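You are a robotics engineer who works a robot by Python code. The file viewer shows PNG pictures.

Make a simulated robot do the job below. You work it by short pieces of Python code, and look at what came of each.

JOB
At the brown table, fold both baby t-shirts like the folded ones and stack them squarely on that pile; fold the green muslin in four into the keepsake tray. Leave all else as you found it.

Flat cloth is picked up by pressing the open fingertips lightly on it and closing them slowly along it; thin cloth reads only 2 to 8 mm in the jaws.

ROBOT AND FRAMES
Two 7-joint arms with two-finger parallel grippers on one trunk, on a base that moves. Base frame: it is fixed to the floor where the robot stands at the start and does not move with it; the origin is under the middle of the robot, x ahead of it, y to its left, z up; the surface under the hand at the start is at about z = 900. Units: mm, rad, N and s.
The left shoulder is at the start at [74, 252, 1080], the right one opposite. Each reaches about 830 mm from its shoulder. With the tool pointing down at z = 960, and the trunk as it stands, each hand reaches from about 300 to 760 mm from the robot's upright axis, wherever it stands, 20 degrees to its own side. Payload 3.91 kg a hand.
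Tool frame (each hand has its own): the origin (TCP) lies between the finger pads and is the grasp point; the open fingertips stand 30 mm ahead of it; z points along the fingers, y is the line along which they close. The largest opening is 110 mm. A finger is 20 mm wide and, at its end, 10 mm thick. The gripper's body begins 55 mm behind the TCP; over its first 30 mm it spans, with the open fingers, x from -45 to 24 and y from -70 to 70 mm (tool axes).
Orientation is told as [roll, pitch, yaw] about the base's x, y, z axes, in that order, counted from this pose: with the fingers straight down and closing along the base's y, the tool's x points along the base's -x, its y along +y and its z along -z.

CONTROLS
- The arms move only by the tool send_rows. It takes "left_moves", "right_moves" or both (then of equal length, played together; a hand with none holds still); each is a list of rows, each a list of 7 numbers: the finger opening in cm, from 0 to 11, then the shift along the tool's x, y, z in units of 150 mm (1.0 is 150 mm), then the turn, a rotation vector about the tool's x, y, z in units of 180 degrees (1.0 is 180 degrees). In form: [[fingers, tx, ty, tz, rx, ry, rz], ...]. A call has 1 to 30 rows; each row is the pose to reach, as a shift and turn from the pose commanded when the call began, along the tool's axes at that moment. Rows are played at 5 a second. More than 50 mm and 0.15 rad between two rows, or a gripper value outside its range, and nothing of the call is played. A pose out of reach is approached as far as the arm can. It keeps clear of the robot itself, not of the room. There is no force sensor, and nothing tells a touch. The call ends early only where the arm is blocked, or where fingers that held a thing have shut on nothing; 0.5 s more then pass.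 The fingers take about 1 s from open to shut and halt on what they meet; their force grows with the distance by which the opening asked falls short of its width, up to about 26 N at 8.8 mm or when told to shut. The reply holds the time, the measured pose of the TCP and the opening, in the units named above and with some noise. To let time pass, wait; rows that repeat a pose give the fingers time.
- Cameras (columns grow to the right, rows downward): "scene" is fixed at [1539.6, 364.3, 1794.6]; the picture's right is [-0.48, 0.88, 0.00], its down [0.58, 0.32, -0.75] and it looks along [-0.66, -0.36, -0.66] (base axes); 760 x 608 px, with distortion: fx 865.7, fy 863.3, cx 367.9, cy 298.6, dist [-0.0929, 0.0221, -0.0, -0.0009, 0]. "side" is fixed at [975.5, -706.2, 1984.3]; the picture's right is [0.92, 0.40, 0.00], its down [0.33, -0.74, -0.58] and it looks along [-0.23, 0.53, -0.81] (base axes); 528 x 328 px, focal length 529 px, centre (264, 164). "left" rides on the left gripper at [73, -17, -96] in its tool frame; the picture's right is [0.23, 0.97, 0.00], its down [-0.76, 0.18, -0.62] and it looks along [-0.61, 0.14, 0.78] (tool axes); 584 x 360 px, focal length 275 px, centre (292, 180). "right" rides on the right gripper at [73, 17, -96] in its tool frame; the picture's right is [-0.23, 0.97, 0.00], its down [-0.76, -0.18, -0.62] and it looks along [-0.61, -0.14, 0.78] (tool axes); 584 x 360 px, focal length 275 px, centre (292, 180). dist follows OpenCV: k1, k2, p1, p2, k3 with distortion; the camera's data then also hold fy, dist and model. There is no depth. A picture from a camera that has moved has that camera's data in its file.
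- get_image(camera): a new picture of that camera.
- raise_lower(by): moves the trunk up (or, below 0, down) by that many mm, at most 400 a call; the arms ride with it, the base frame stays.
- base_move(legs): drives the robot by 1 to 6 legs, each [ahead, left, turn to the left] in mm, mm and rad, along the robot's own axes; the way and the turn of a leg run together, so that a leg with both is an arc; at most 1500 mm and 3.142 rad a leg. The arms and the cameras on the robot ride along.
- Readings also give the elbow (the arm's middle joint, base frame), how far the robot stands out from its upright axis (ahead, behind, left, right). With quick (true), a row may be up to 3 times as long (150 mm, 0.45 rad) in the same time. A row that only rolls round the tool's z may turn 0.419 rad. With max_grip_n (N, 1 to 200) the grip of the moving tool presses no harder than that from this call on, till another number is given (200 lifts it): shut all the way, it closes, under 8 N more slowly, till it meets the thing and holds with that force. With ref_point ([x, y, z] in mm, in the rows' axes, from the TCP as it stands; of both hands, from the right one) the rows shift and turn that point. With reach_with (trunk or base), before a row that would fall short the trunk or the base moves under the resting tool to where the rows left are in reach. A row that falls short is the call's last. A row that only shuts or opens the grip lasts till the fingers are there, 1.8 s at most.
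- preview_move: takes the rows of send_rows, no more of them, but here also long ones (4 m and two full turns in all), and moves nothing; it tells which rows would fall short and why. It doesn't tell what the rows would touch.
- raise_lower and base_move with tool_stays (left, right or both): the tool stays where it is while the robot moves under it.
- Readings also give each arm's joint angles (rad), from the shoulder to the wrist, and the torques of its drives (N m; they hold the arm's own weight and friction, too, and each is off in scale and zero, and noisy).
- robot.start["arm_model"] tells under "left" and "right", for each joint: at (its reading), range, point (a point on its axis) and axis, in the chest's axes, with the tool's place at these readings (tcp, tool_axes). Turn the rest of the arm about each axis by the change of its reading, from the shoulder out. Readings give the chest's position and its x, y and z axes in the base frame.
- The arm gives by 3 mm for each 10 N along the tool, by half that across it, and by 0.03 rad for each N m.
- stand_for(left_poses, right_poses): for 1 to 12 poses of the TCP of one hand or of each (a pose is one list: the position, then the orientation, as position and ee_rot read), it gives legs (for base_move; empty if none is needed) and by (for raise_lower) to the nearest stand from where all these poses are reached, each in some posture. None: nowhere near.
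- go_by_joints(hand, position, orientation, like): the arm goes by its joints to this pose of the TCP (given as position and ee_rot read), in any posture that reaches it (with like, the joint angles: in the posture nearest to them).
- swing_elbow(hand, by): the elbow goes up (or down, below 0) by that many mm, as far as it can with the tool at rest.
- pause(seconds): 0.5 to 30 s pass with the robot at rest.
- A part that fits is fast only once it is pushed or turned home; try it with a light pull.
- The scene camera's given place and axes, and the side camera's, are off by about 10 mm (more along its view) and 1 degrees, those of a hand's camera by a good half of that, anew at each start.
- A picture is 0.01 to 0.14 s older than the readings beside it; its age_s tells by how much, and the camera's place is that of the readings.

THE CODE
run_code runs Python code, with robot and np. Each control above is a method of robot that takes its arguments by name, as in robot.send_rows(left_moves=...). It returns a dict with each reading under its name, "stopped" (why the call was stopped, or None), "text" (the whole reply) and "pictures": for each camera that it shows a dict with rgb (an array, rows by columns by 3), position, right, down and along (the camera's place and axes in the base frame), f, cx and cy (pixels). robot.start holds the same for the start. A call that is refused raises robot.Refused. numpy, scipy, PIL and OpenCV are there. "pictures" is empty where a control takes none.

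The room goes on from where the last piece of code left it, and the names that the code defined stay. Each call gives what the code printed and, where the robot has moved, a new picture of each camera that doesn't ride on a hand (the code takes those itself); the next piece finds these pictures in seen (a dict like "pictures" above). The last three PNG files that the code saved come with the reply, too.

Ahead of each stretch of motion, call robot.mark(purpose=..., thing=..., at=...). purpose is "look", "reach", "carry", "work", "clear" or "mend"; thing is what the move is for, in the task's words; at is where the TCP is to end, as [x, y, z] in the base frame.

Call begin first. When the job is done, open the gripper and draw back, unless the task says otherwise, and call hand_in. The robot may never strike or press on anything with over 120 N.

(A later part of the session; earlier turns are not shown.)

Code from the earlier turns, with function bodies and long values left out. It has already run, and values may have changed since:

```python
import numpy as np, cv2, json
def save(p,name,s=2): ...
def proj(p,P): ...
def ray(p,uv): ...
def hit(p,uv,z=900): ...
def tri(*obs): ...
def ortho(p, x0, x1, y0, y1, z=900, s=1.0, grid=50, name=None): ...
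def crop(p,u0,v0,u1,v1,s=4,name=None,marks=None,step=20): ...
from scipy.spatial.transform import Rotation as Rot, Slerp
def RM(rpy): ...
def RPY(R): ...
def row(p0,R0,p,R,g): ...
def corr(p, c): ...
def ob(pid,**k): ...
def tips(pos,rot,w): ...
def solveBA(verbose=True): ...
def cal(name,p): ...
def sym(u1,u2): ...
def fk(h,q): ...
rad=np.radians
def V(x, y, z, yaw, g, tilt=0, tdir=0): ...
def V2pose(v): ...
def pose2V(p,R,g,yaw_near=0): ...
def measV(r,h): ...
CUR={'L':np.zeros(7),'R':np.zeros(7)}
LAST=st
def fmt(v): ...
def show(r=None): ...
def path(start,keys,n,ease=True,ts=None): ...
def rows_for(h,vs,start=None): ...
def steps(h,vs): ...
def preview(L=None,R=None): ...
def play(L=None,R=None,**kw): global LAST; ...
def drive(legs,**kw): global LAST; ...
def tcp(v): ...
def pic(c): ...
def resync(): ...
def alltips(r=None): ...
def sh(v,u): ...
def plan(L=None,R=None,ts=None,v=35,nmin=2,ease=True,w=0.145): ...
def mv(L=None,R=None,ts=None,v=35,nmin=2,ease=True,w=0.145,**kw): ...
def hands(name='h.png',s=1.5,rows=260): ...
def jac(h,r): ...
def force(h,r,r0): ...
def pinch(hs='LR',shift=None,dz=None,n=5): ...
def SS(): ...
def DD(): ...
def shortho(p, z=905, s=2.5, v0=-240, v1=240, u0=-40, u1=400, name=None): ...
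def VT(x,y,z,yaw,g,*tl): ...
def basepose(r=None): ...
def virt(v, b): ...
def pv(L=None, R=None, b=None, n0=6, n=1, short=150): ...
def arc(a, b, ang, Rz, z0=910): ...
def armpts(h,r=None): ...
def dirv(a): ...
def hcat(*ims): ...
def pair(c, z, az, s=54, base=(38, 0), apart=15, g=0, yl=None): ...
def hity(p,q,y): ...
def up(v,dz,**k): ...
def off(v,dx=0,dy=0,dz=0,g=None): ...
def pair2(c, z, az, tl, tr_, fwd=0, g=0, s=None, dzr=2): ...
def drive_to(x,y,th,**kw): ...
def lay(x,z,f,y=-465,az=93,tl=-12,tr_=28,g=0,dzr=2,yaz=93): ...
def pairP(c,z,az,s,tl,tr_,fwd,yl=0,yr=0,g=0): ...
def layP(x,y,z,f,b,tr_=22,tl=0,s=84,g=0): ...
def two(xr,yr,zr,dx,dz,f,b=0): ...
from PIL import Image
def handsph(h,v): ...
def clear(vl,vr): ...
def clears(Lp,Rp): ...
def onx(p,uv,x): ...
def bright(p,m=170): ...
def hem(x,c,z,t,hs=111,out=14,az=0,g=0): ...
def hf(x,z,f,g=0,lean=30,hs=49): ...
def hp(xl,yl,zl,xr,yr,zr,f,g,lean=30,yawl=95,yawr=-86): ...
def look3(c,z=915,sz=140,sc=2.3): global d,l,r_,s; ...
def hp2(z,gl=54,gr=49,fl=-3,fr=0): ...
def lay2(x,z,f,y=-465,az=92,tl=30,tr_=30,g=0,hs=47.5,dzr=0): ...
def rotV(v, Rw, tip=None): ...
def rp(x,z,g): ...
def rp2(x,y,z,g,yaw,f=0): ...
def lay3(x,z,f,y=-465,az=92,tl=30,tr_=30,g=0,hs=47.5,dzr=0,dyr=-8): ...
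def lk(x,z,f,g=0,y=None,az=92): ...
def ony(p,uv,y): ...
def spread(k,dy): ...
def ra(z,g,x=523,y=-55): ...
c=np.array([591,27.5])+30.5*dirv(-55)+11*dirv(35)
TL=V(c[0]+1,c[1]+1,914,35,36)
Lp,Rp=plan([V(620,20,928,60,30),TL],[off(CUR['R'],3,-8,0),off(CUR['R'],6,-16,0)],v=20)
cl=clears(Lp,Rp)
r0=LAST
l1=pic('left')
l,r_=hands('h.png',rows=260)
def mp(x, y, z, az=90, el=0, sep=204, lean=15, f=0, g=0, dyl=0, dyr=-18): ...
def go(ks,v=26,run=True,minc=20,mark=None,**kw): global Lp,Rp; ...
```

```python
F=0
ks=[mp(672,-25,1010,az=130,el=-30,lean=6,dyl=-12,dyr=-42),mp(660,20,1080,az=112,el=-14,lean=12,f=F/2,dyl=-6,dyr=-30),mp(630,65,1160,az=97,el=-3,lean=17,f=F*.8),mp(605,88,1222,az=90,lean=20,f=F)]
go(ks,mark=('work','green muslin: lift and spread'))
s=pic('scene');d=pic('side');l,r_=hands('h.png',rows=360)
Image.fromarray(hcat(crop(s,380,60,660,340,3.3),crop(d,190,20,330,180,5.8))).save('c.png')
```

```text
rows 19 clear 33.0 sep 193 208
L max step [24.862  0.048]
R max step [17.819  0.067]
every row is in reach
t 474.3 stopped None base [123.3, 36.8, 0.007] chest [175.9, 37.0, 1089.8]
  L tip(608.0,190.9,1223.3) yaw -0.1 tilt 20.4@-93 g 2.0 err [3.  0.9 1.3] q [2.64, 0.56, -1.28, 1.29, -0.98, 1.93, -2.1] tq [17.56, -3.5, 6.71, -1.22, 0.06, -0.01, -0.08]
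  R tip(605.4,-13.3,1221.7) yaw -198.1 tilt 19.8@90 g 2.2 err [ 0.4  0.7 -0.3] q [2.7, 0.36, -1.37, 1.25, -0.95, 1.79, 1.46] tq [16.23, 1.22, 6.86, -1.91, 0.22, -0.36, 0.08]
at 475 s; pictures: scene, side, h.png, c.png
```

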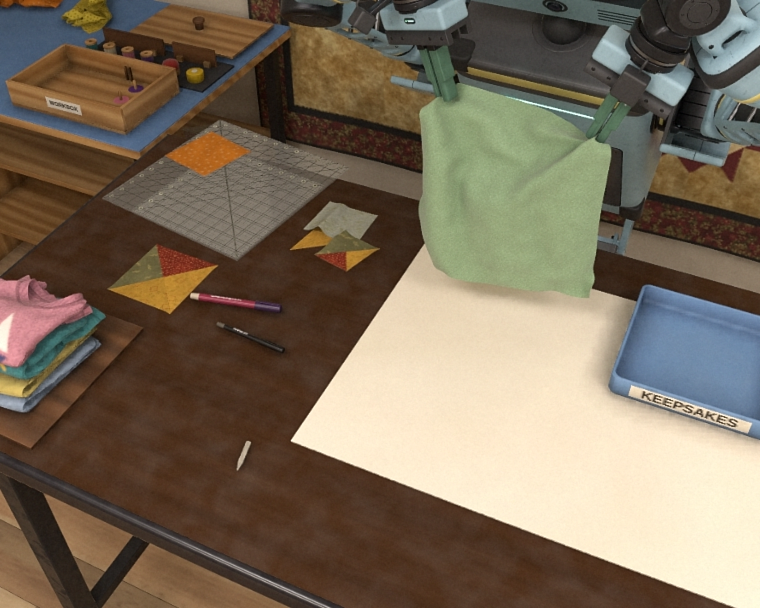

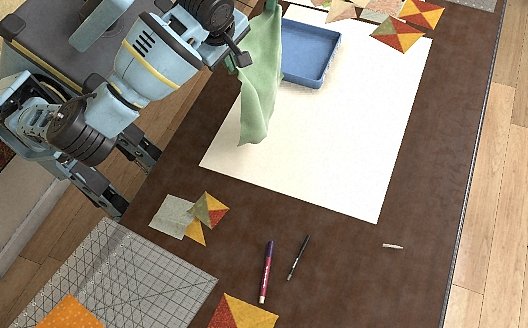

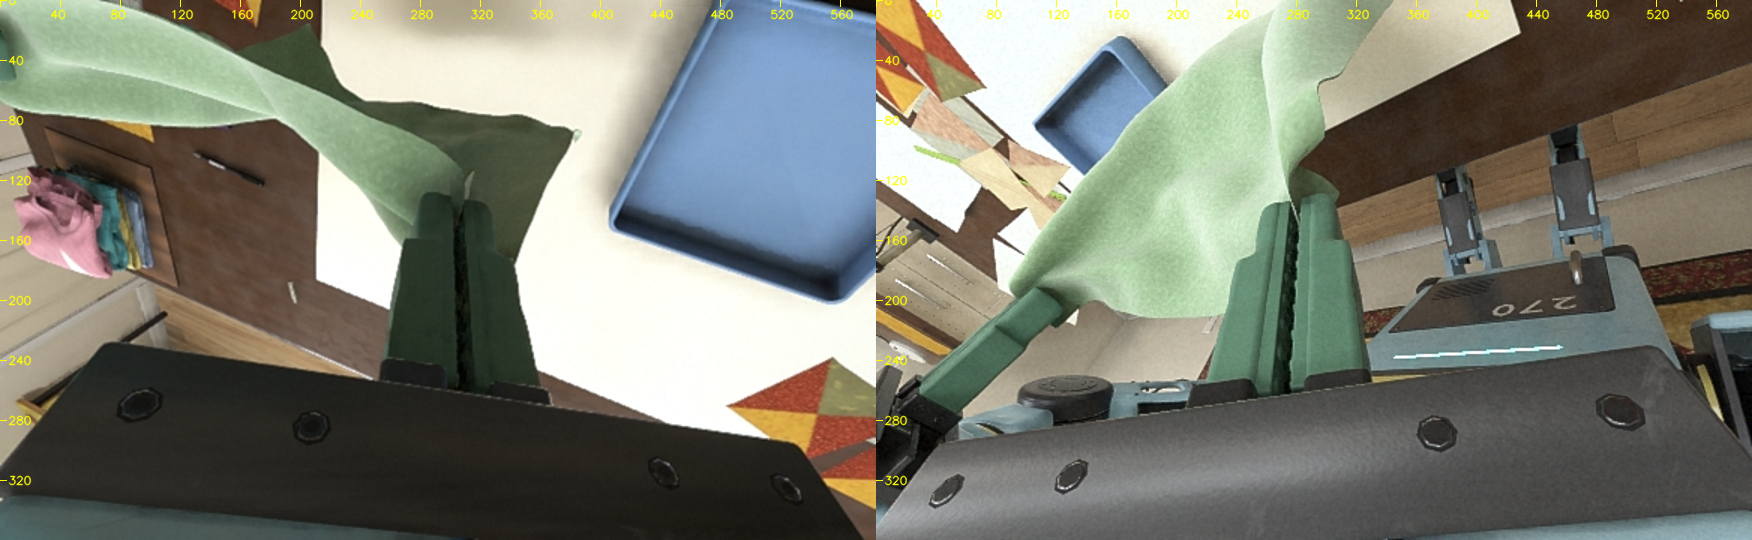

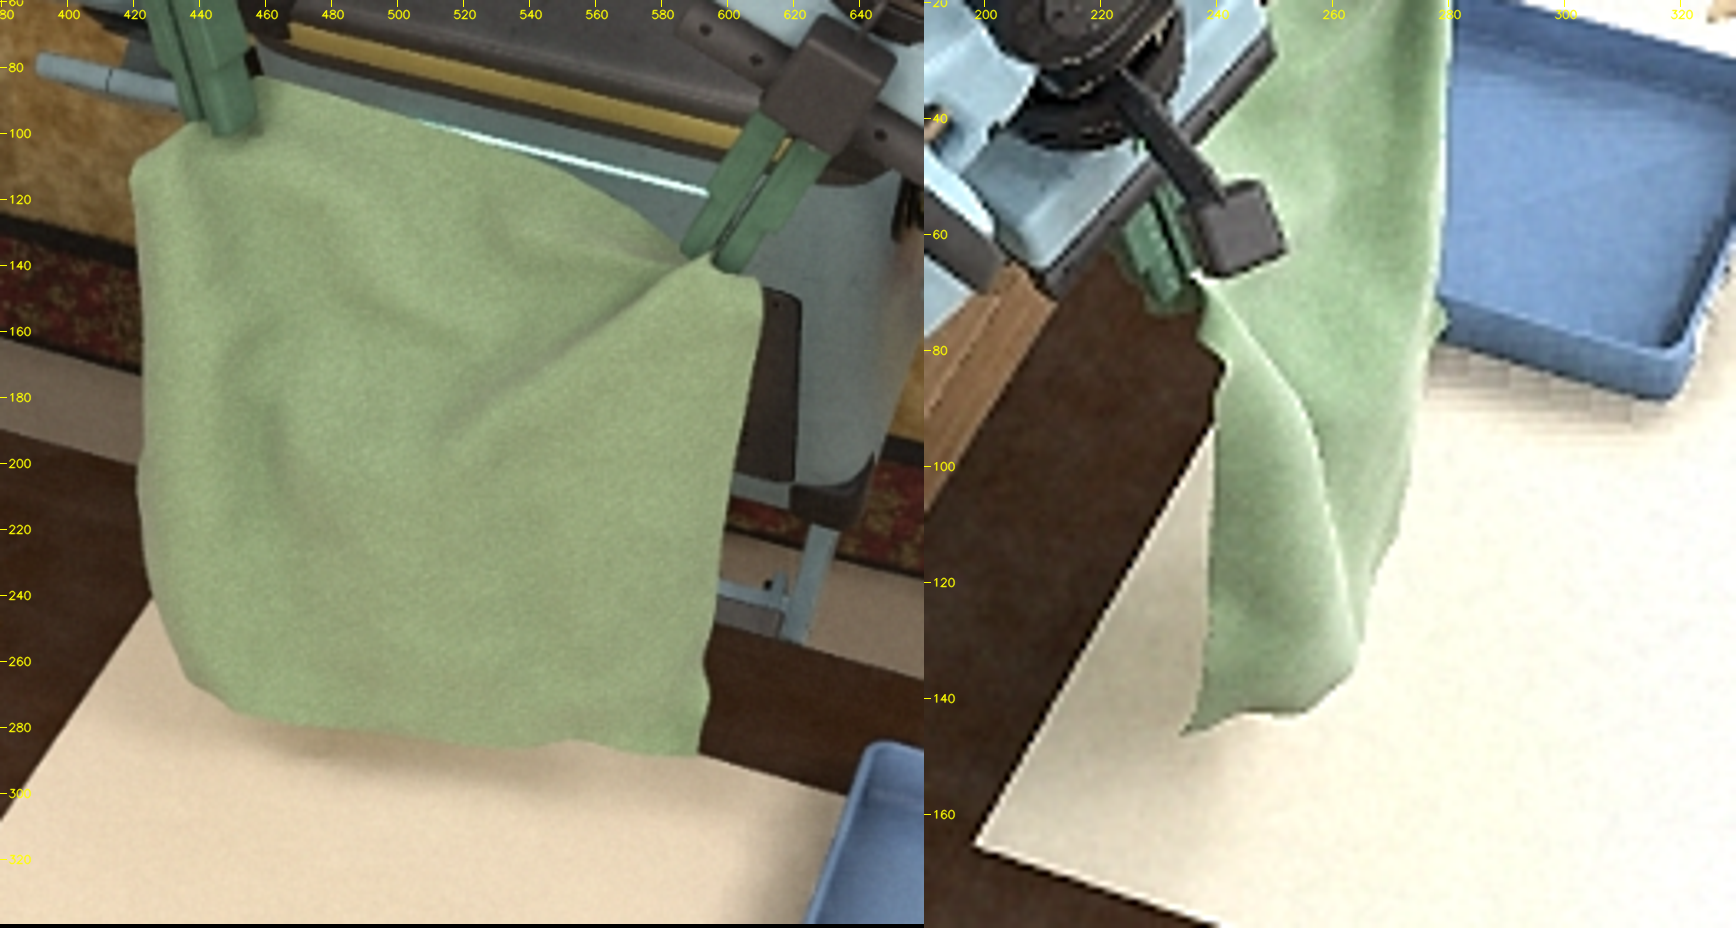

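```python
print('BL',tri((s,(591,288)),(l,(384,88))),tri((d,(278,75)),(l,(384,88))))
print('BR',tri((d,(234,146)),(l,(205,17))))
for uv in ((437,266),(455,277),(500,283),(540,286),(591,288)): print(uv,onx(s,uv,605).round(0))
Image.fromarray(hcat(crop(l,0,0,420,200,2.4),crop(r_,60,0,380,240,2.8))).save('h.png')
```

```text
BL (array([620.3, 226.2, 994.8]), [0.3, 0.3]) (array([619. , 224. , 986.8]), [3.8, 3.8])
BR (array([610.8, -32.6, 981. ]), [1.8, 1.8])
(437, 266) [605. -14. 931.]
(455, 277) [605.  17. 921.]
(500, 283) [605.  90. 937.]
(540, 286) [605. 151. 956.]
(591, 288) [605. 224. 982.]
at 475 s; pictures: h.png
```

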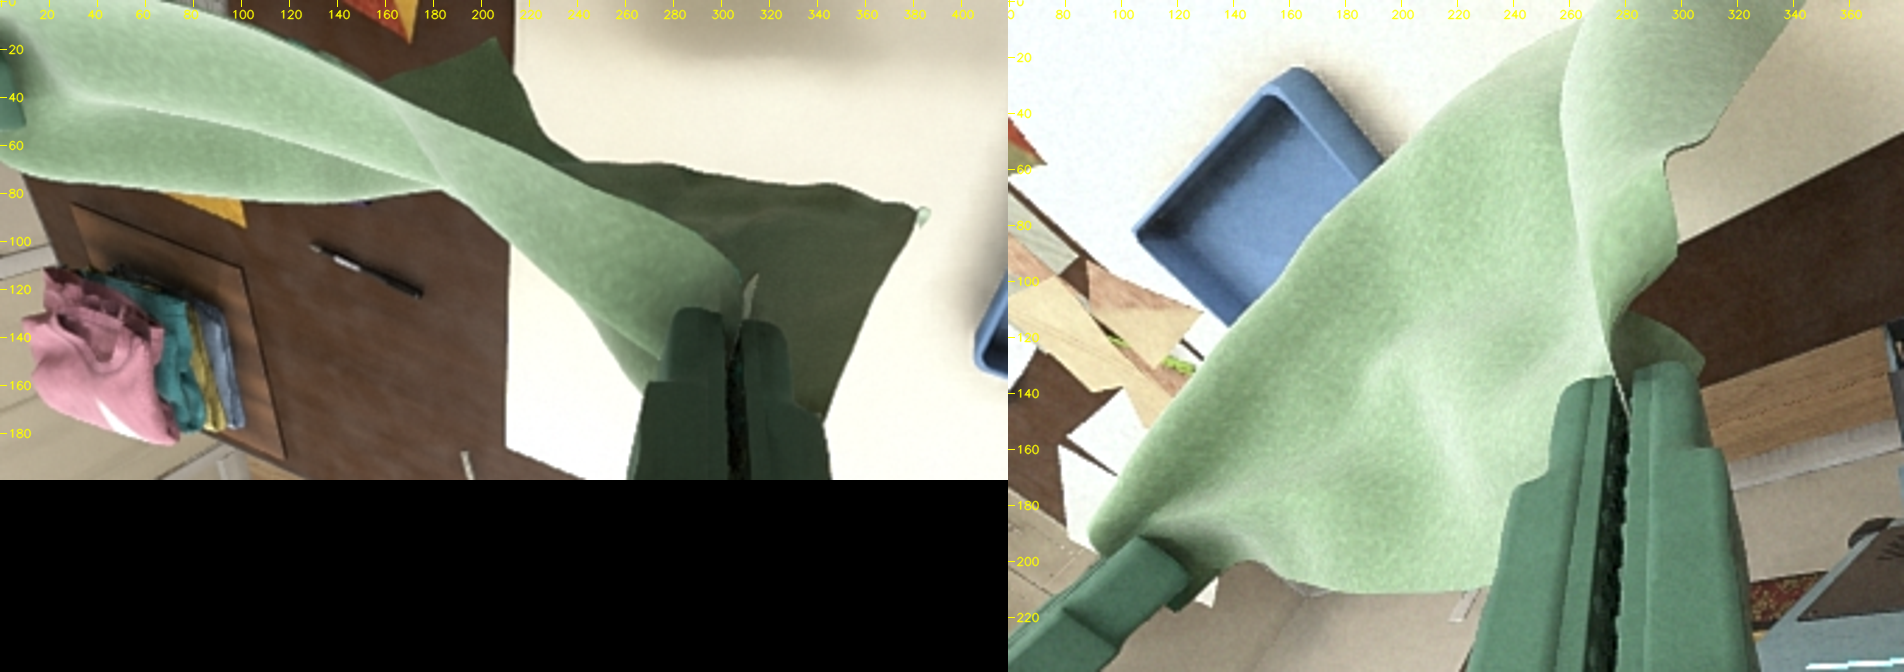

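```python
ks=[mp(570,88,1185,lean=19),mp(562,88,1150,lean=17),mp(605,88,1115,lean=15),mp(680,88,1068,lean=13),mp(755,88,1022,lean=12),mp(808,88,995,lean=12,f=5)]
go(ks,v=24,mark=('work','green muslin: lay the first half flat'))
s=pic('scene');d=pic('side');l,r_=hands('h.png',rows=360)
Image.fromarray(hcat(ortho(s,500,900,-110,290,z=902,s=2.2,grid=20),ortho(d,500,900,-110,290,z=902,s=2.2,grid=20))).save('o.png')
```

```text
rows 22 clear 99.0 sep 204 204
L max step [22.7    0.024]
R max step [22.7    0.024]
every row is in reach
t 481.5 stopped None base [123.3, 36.8, 0.007] chest [175.9, 36.7, 1089.5]
  L tip(808.2,189.0,993.5) yaw -0.8 tilt 13.0@-72 g 2.0 err [ 0.2 -1.  -1.5] q [2.3, 0.27, -1.51, 0.75, -1.37, 1.62, -2.65] tq [24.13, -0.68, 5.98, 0.34, 0.03, 0.03, 0.03]
  R tip(807.8,-13.6,995.0) yaw -197.5 tilt 12.9@67 g 2.2 err [-0.2  0.4 -0. ] q [2.33, 0.04, -1.58, 0.61, -1.32, 1.56, 0.89] tq [21.36, 1.71, 5.29, -0.9, 0.14, -0.27, 0.06]
at 482 s; pictures: scene, side, h.png, o.png
```

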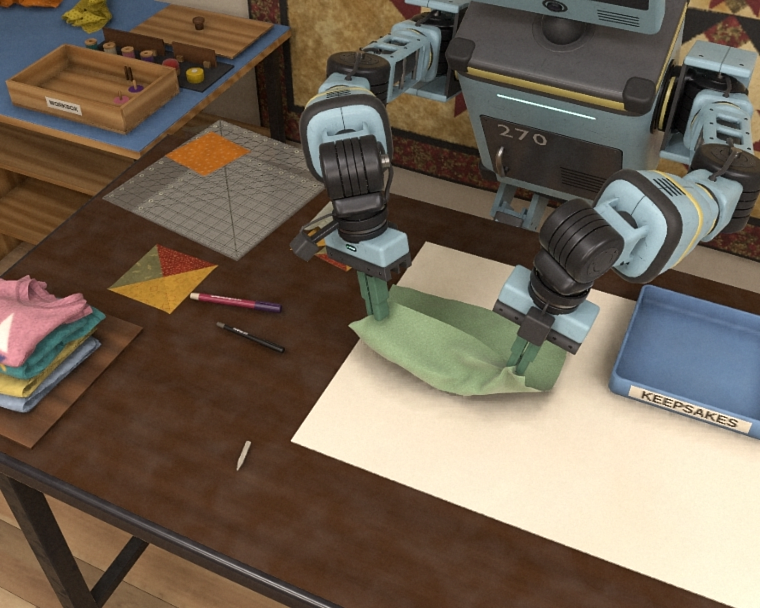

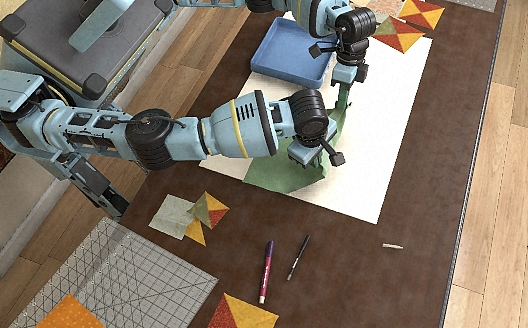

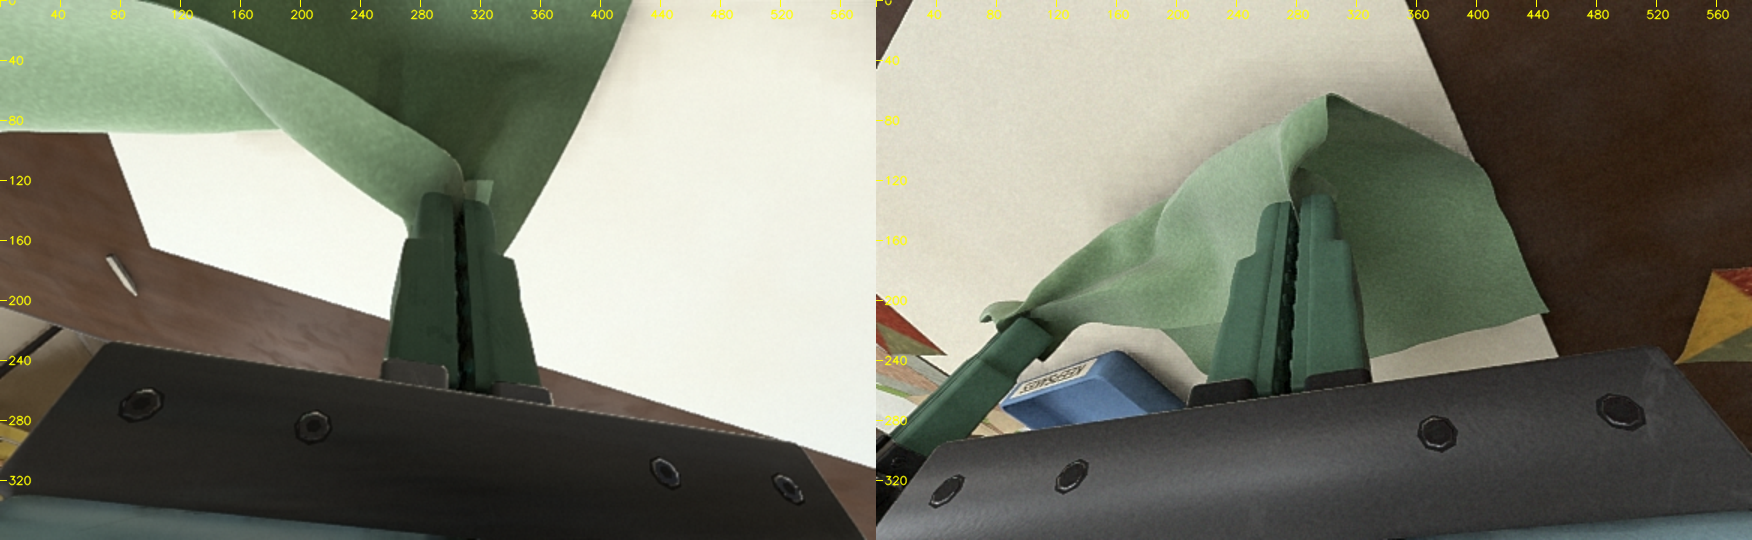

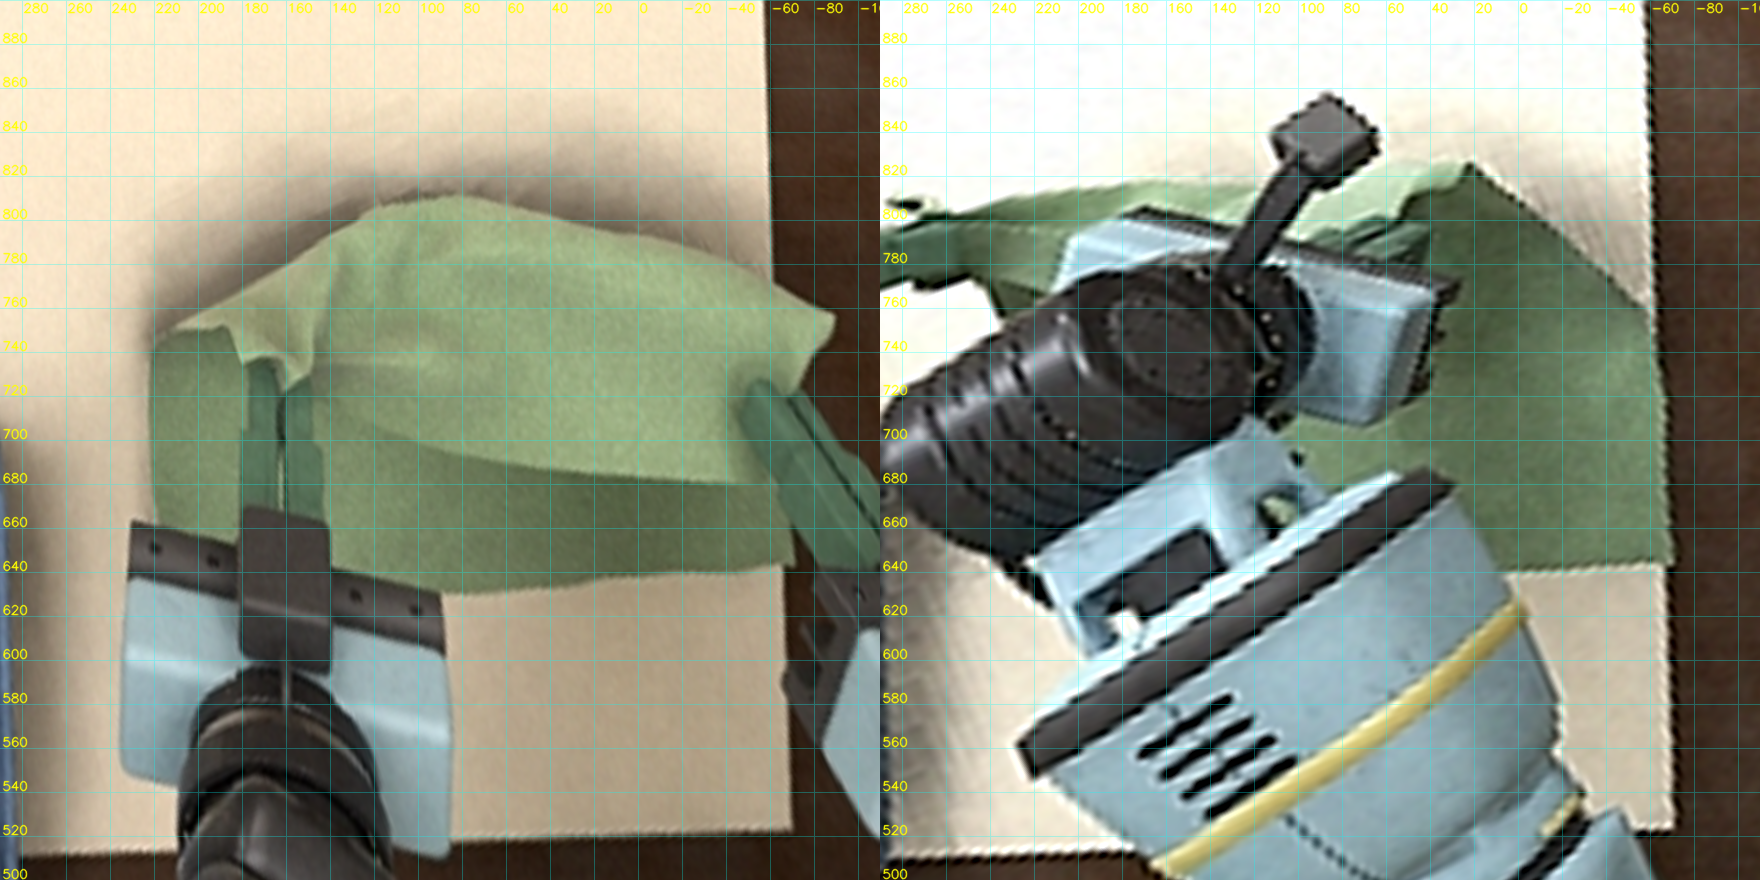

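```python
ks=[mp(775,85,1002,az=91,lean=11,f=3),mp(725,80,993,az=93,lean=9),mp(682,76,965,az=95,lean=6),mp(660,74,932,az=96,lean=3,sep=203)]
go(ks,v=20,mark=('work','green muslin: fold in half'))
s=pic('scene');d=pic('side');l,r_=hands('h.png',rows=260)
Image.fromarray(hcat(*[ortho(p,560,840,-110,270,z=902,s=1.7,grid=20) for p in (s,l,r_)])).save('o.png')
crop(s,370,250,610,410,5,'c.png');
```

```text
rows 12 clear 64.0 sep 203 204
L max step [19.325  0.027]
R max step [17.352  0.028]
every row is in reach
t 484.4 stopped None base [123.3, 36.8, 0.007] chest [176.3, 36.5, 1088.0]
  L tip(648.8,173.7,933.0) yaw 5.7 tilt 3.5@-97 g 2.0 err [-0.6 -1.3  1. ] q [2.29, 0.57, -1.58, 1.66, -1.38, 1.59, -1.95] tq [19.36, -1.97, 9.36, -0.79, -0.1, 0.13, -0.06]
  R tip(671.1,-27.1,931.5) yaw -191.9 tilt 3.2@96 g 2.2 err [ 0.5 -0.2 -0.5] q [2.33, 0.36, -1.66, 1.47, -1.34, 1.53, 1.32] tq [18.48, 0.73, 8.94, -1.61, 0.19, 0.05, 0.0]
at 484 s; pictures: scene, side, h.png, o.png, c.png
```

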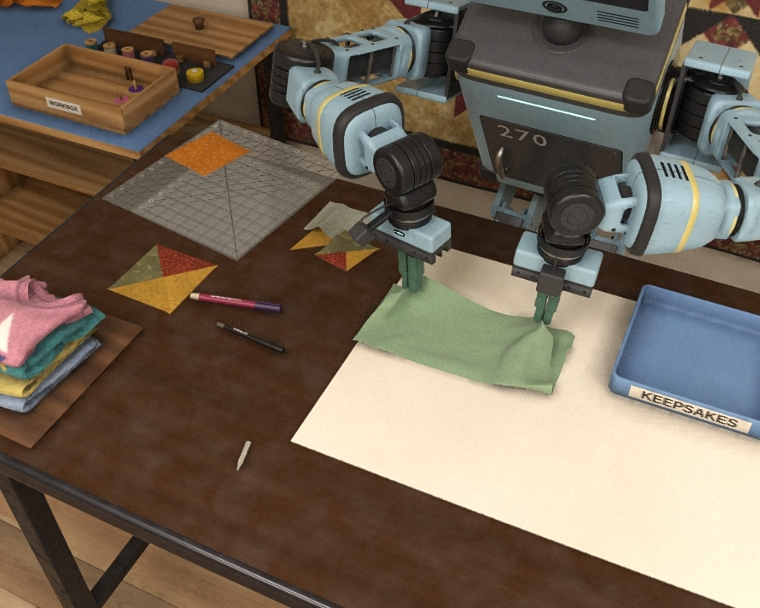

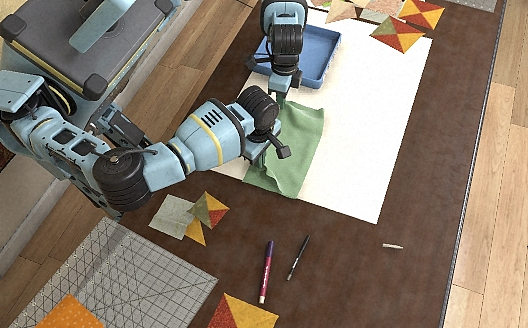

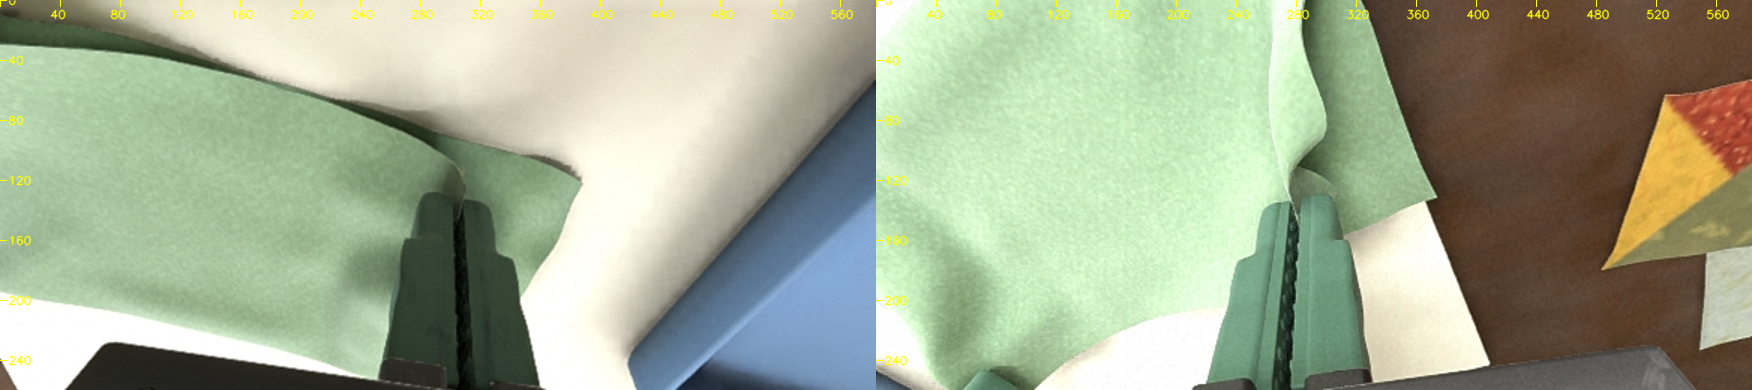

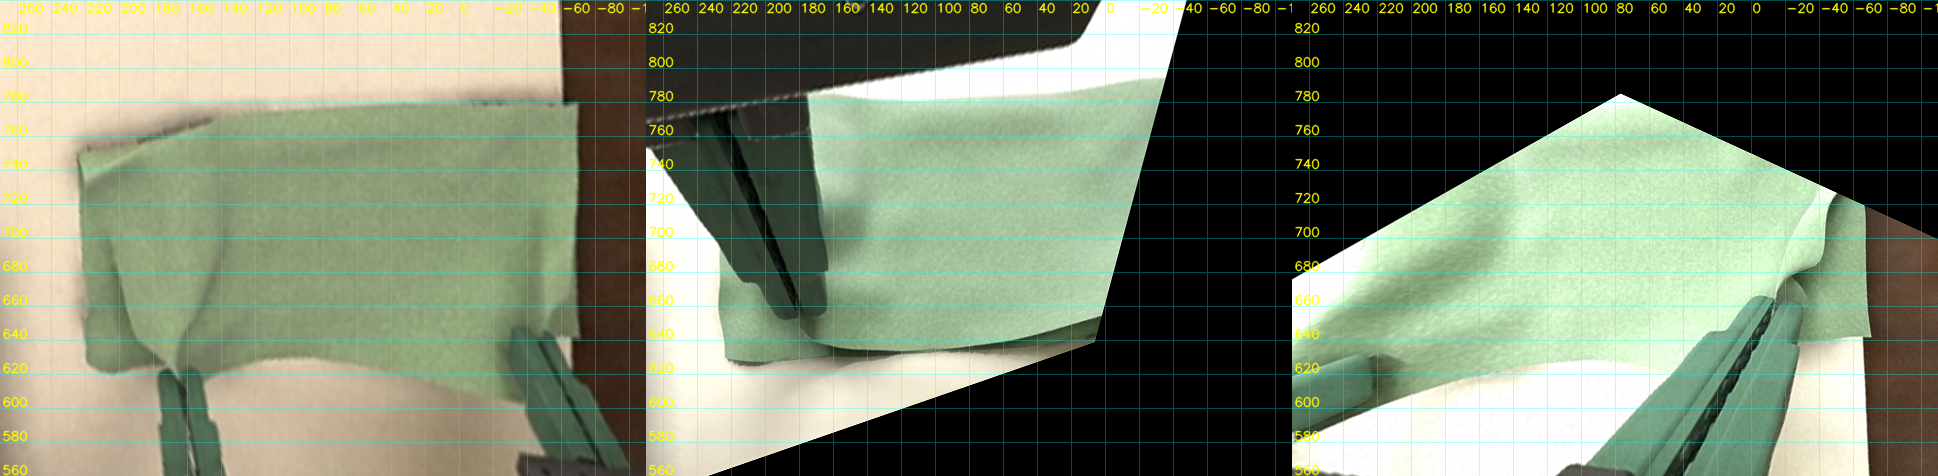

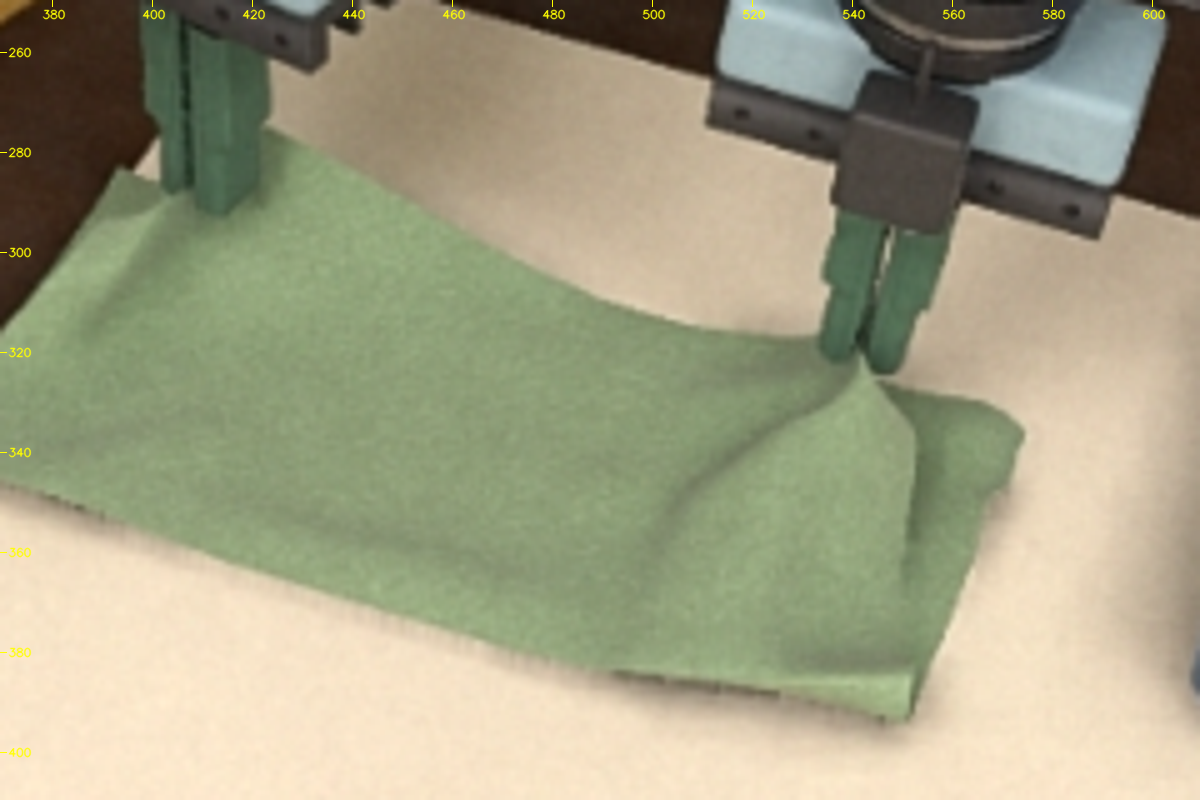

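```python
def lv(dy,z,g): return V(647-0.08*dy,175+dy,z,5,g)
def rv(dy,z,g): return V(673-0.2*dy,-27.5-dy,z,-192,g)
Lp=[lv(0,920,0),lv(0,908,0),lv(0,905,0),lv(5,905,13),lv(10,905,22),lv(15,905,32),lv(15,912,32),lv(15,935,32),lv(15,965,32),lv(15,990,32)]
Rp=[rv(0,918,0),rv(0,906,0),rv(0,902.5,0),rv(5,902.5,13),rv(10,902.5,22),rv(14,902.5,30),rv(14,910,30),rv(14,933,30),rv(14,963,30),rv(14,990,30)]
print(min(clears(Lp,Rp)))
if preview(Lp,Rp):
    play(Lp[:6],Rp[:6]); show()
    l1,r1_=pic('left'),pic('right')
    robot.mark(purpose='clear',thing='green muslin, folded in half',at=tcp(Lp[-1]))
    play(Lp[6:],Rp[6:]); show()
    s=pic('scene');d=pic('side');l,r_=hands('h.png',rows=260)
    Image.fromarray(hcat(*[ortho(p,560,840,-110,270,z=903,s=1.7,grid=20) for p in (s,l,r_)])).save('o.png')
    crop(s,340,250,590,410,5,'c.png');
```

```text
54.0
L max step [30.     0.055]
R max step [30.     0.052]
every row is in reach
t 486.0 stopped None base [123.3, 36.8, 0.007] chest [176.1, 36.5, 1088.0]
  L tip(644.5,188.5,905.6) yaw 4.8 tilt 0.9@-156 g 31.8 err [-1.3 -1.5  0.6] q [2.26, 0.59, -1.62, 1.7, -1.44, 1.59, -1.96] tq [19.56, -1.56, 9.09, -0.46, -0.11, 0.21, 0.04]
  R tip(670.2,-42.2,902.4) yaw -191.9 tilt 0.1@-102 g 29.7 err [-0.  -0.7 -0.1] q [2.3, 0.37, -1.71, 1.5, -1.39, 1.52, 1.33] tq [18.33, 1.24, 8.96, -1.21, 0.19, 0.1, -0.01]
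t 487.5 stopped None base [123.3, 36.8, 0.007] chest [176.2, 36.5, 1087.8]
  L tip(645.7,189.0,990.6) yaw 4.8 tilt 0.9@-149 g 31.8 err [-0.1 -1.   0.6] q [2.38, 0.56, -1.55, 1.62, -1.32, 1.72, -1.98] tq [19.23, -2.14, 8.55, -1.46, -0.17, 0.29, -0.03]
  R tip(670.7,-41.7,990.2) yaw -192.0 tilt 0.1@-102 g 29.7 err [ 0.5 -0.2  0.2] q [2.43, 0.34, -1.64, 1.42, -1.28, 1.66, 1.29] tq [18.47, 0.54, 8.73, -1.8, 0.12, 0.03, 0.0]
at 487 s; pictures: scene, side, h.png, o.png, c.png
```

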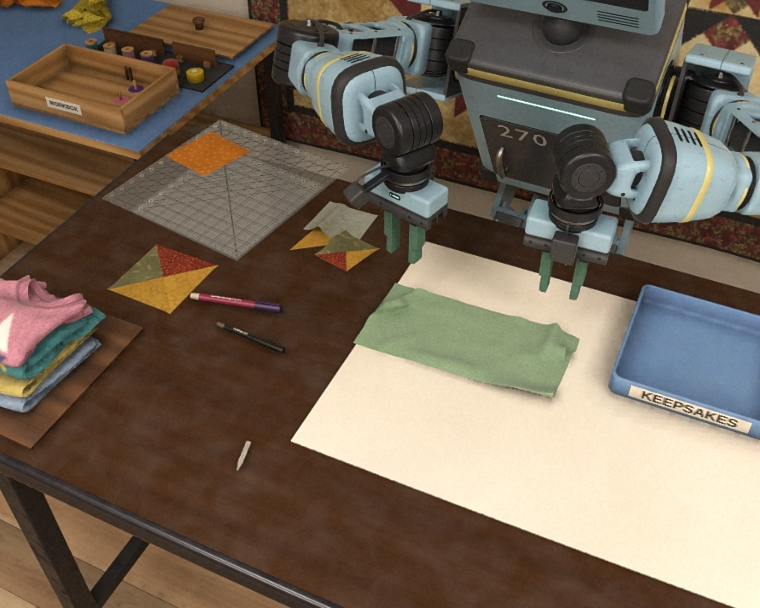

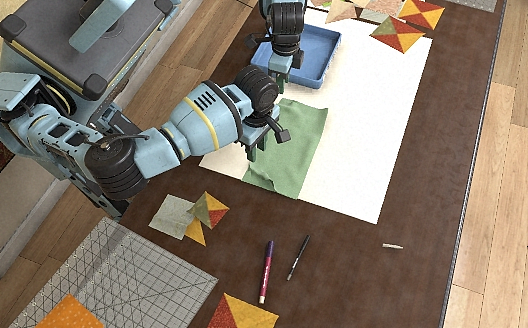

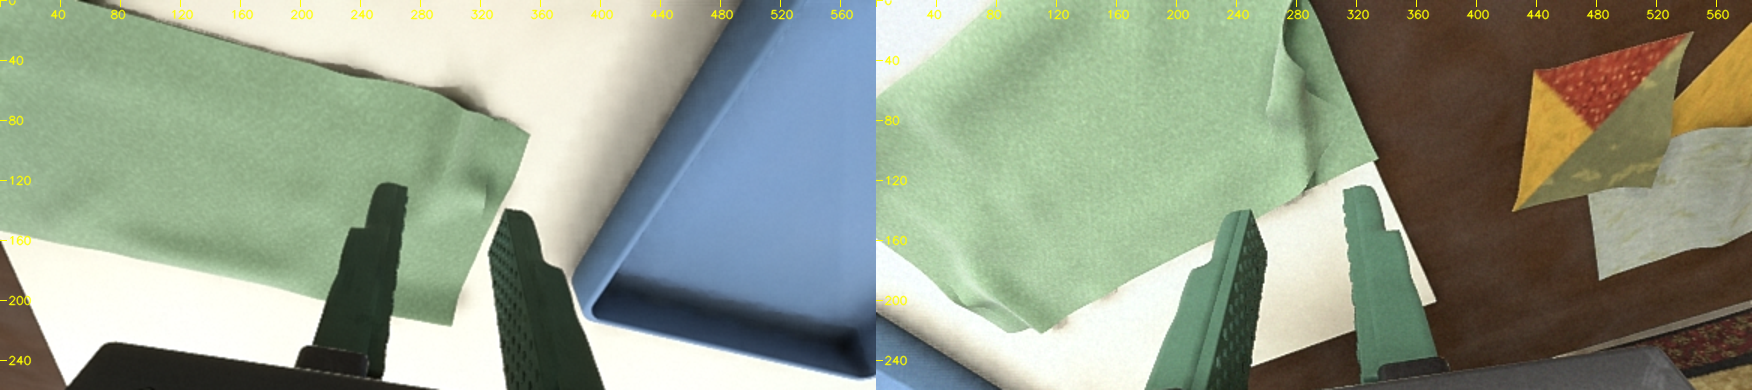

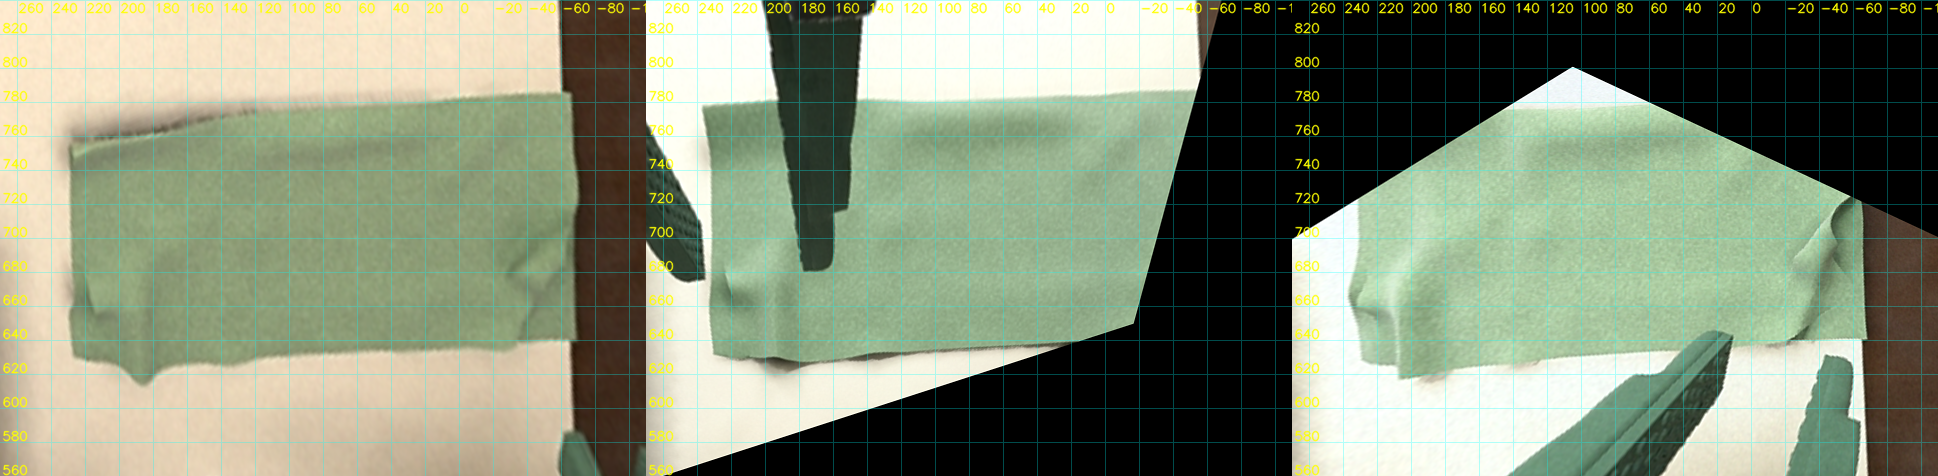

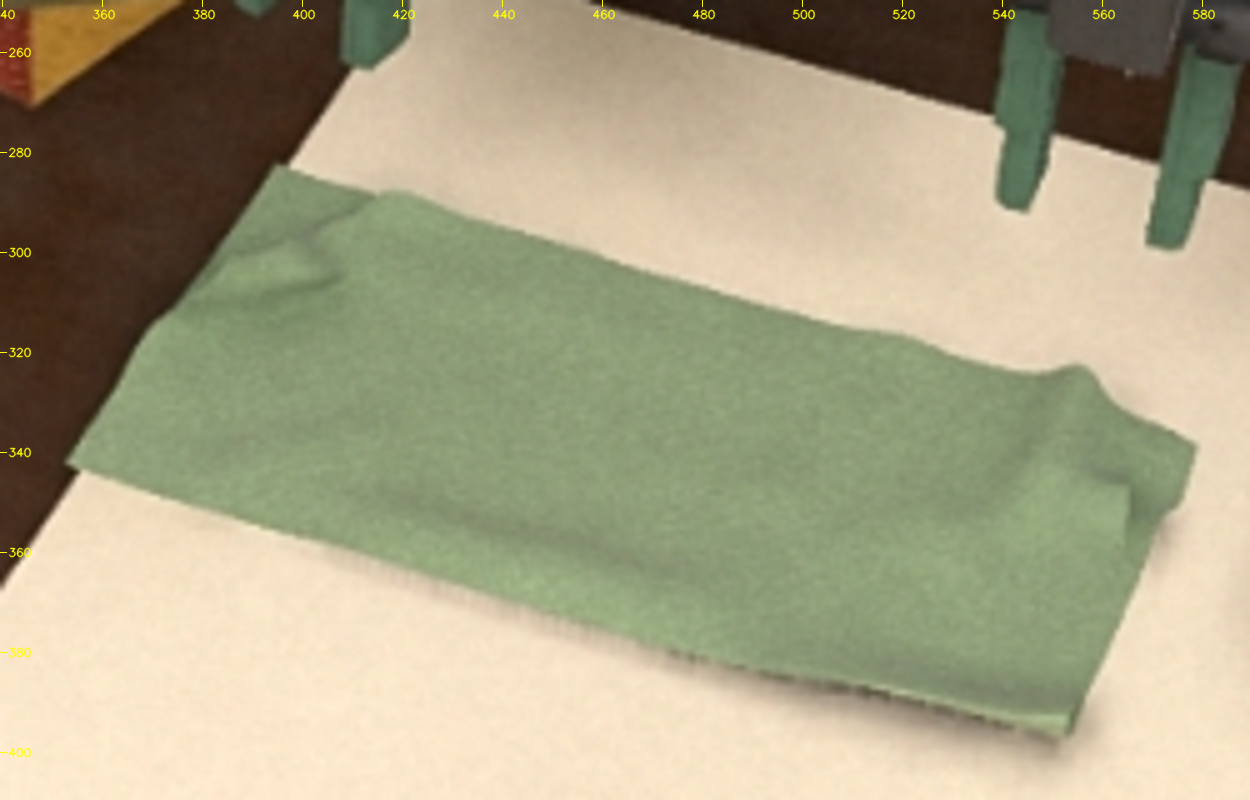

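```python
Image.fromarray(hcat(crop(r_,230,0,360,150,6),crop(r1_,200,0,400,200,4.5))).save('h.png')
Image.fromarray(hcat(crop(d,235,140,310,205,12),crop(l,240,40,370,230,4.5))).save('c.png')
```

```text
at 487 s; pictures: h.png, c.png
```

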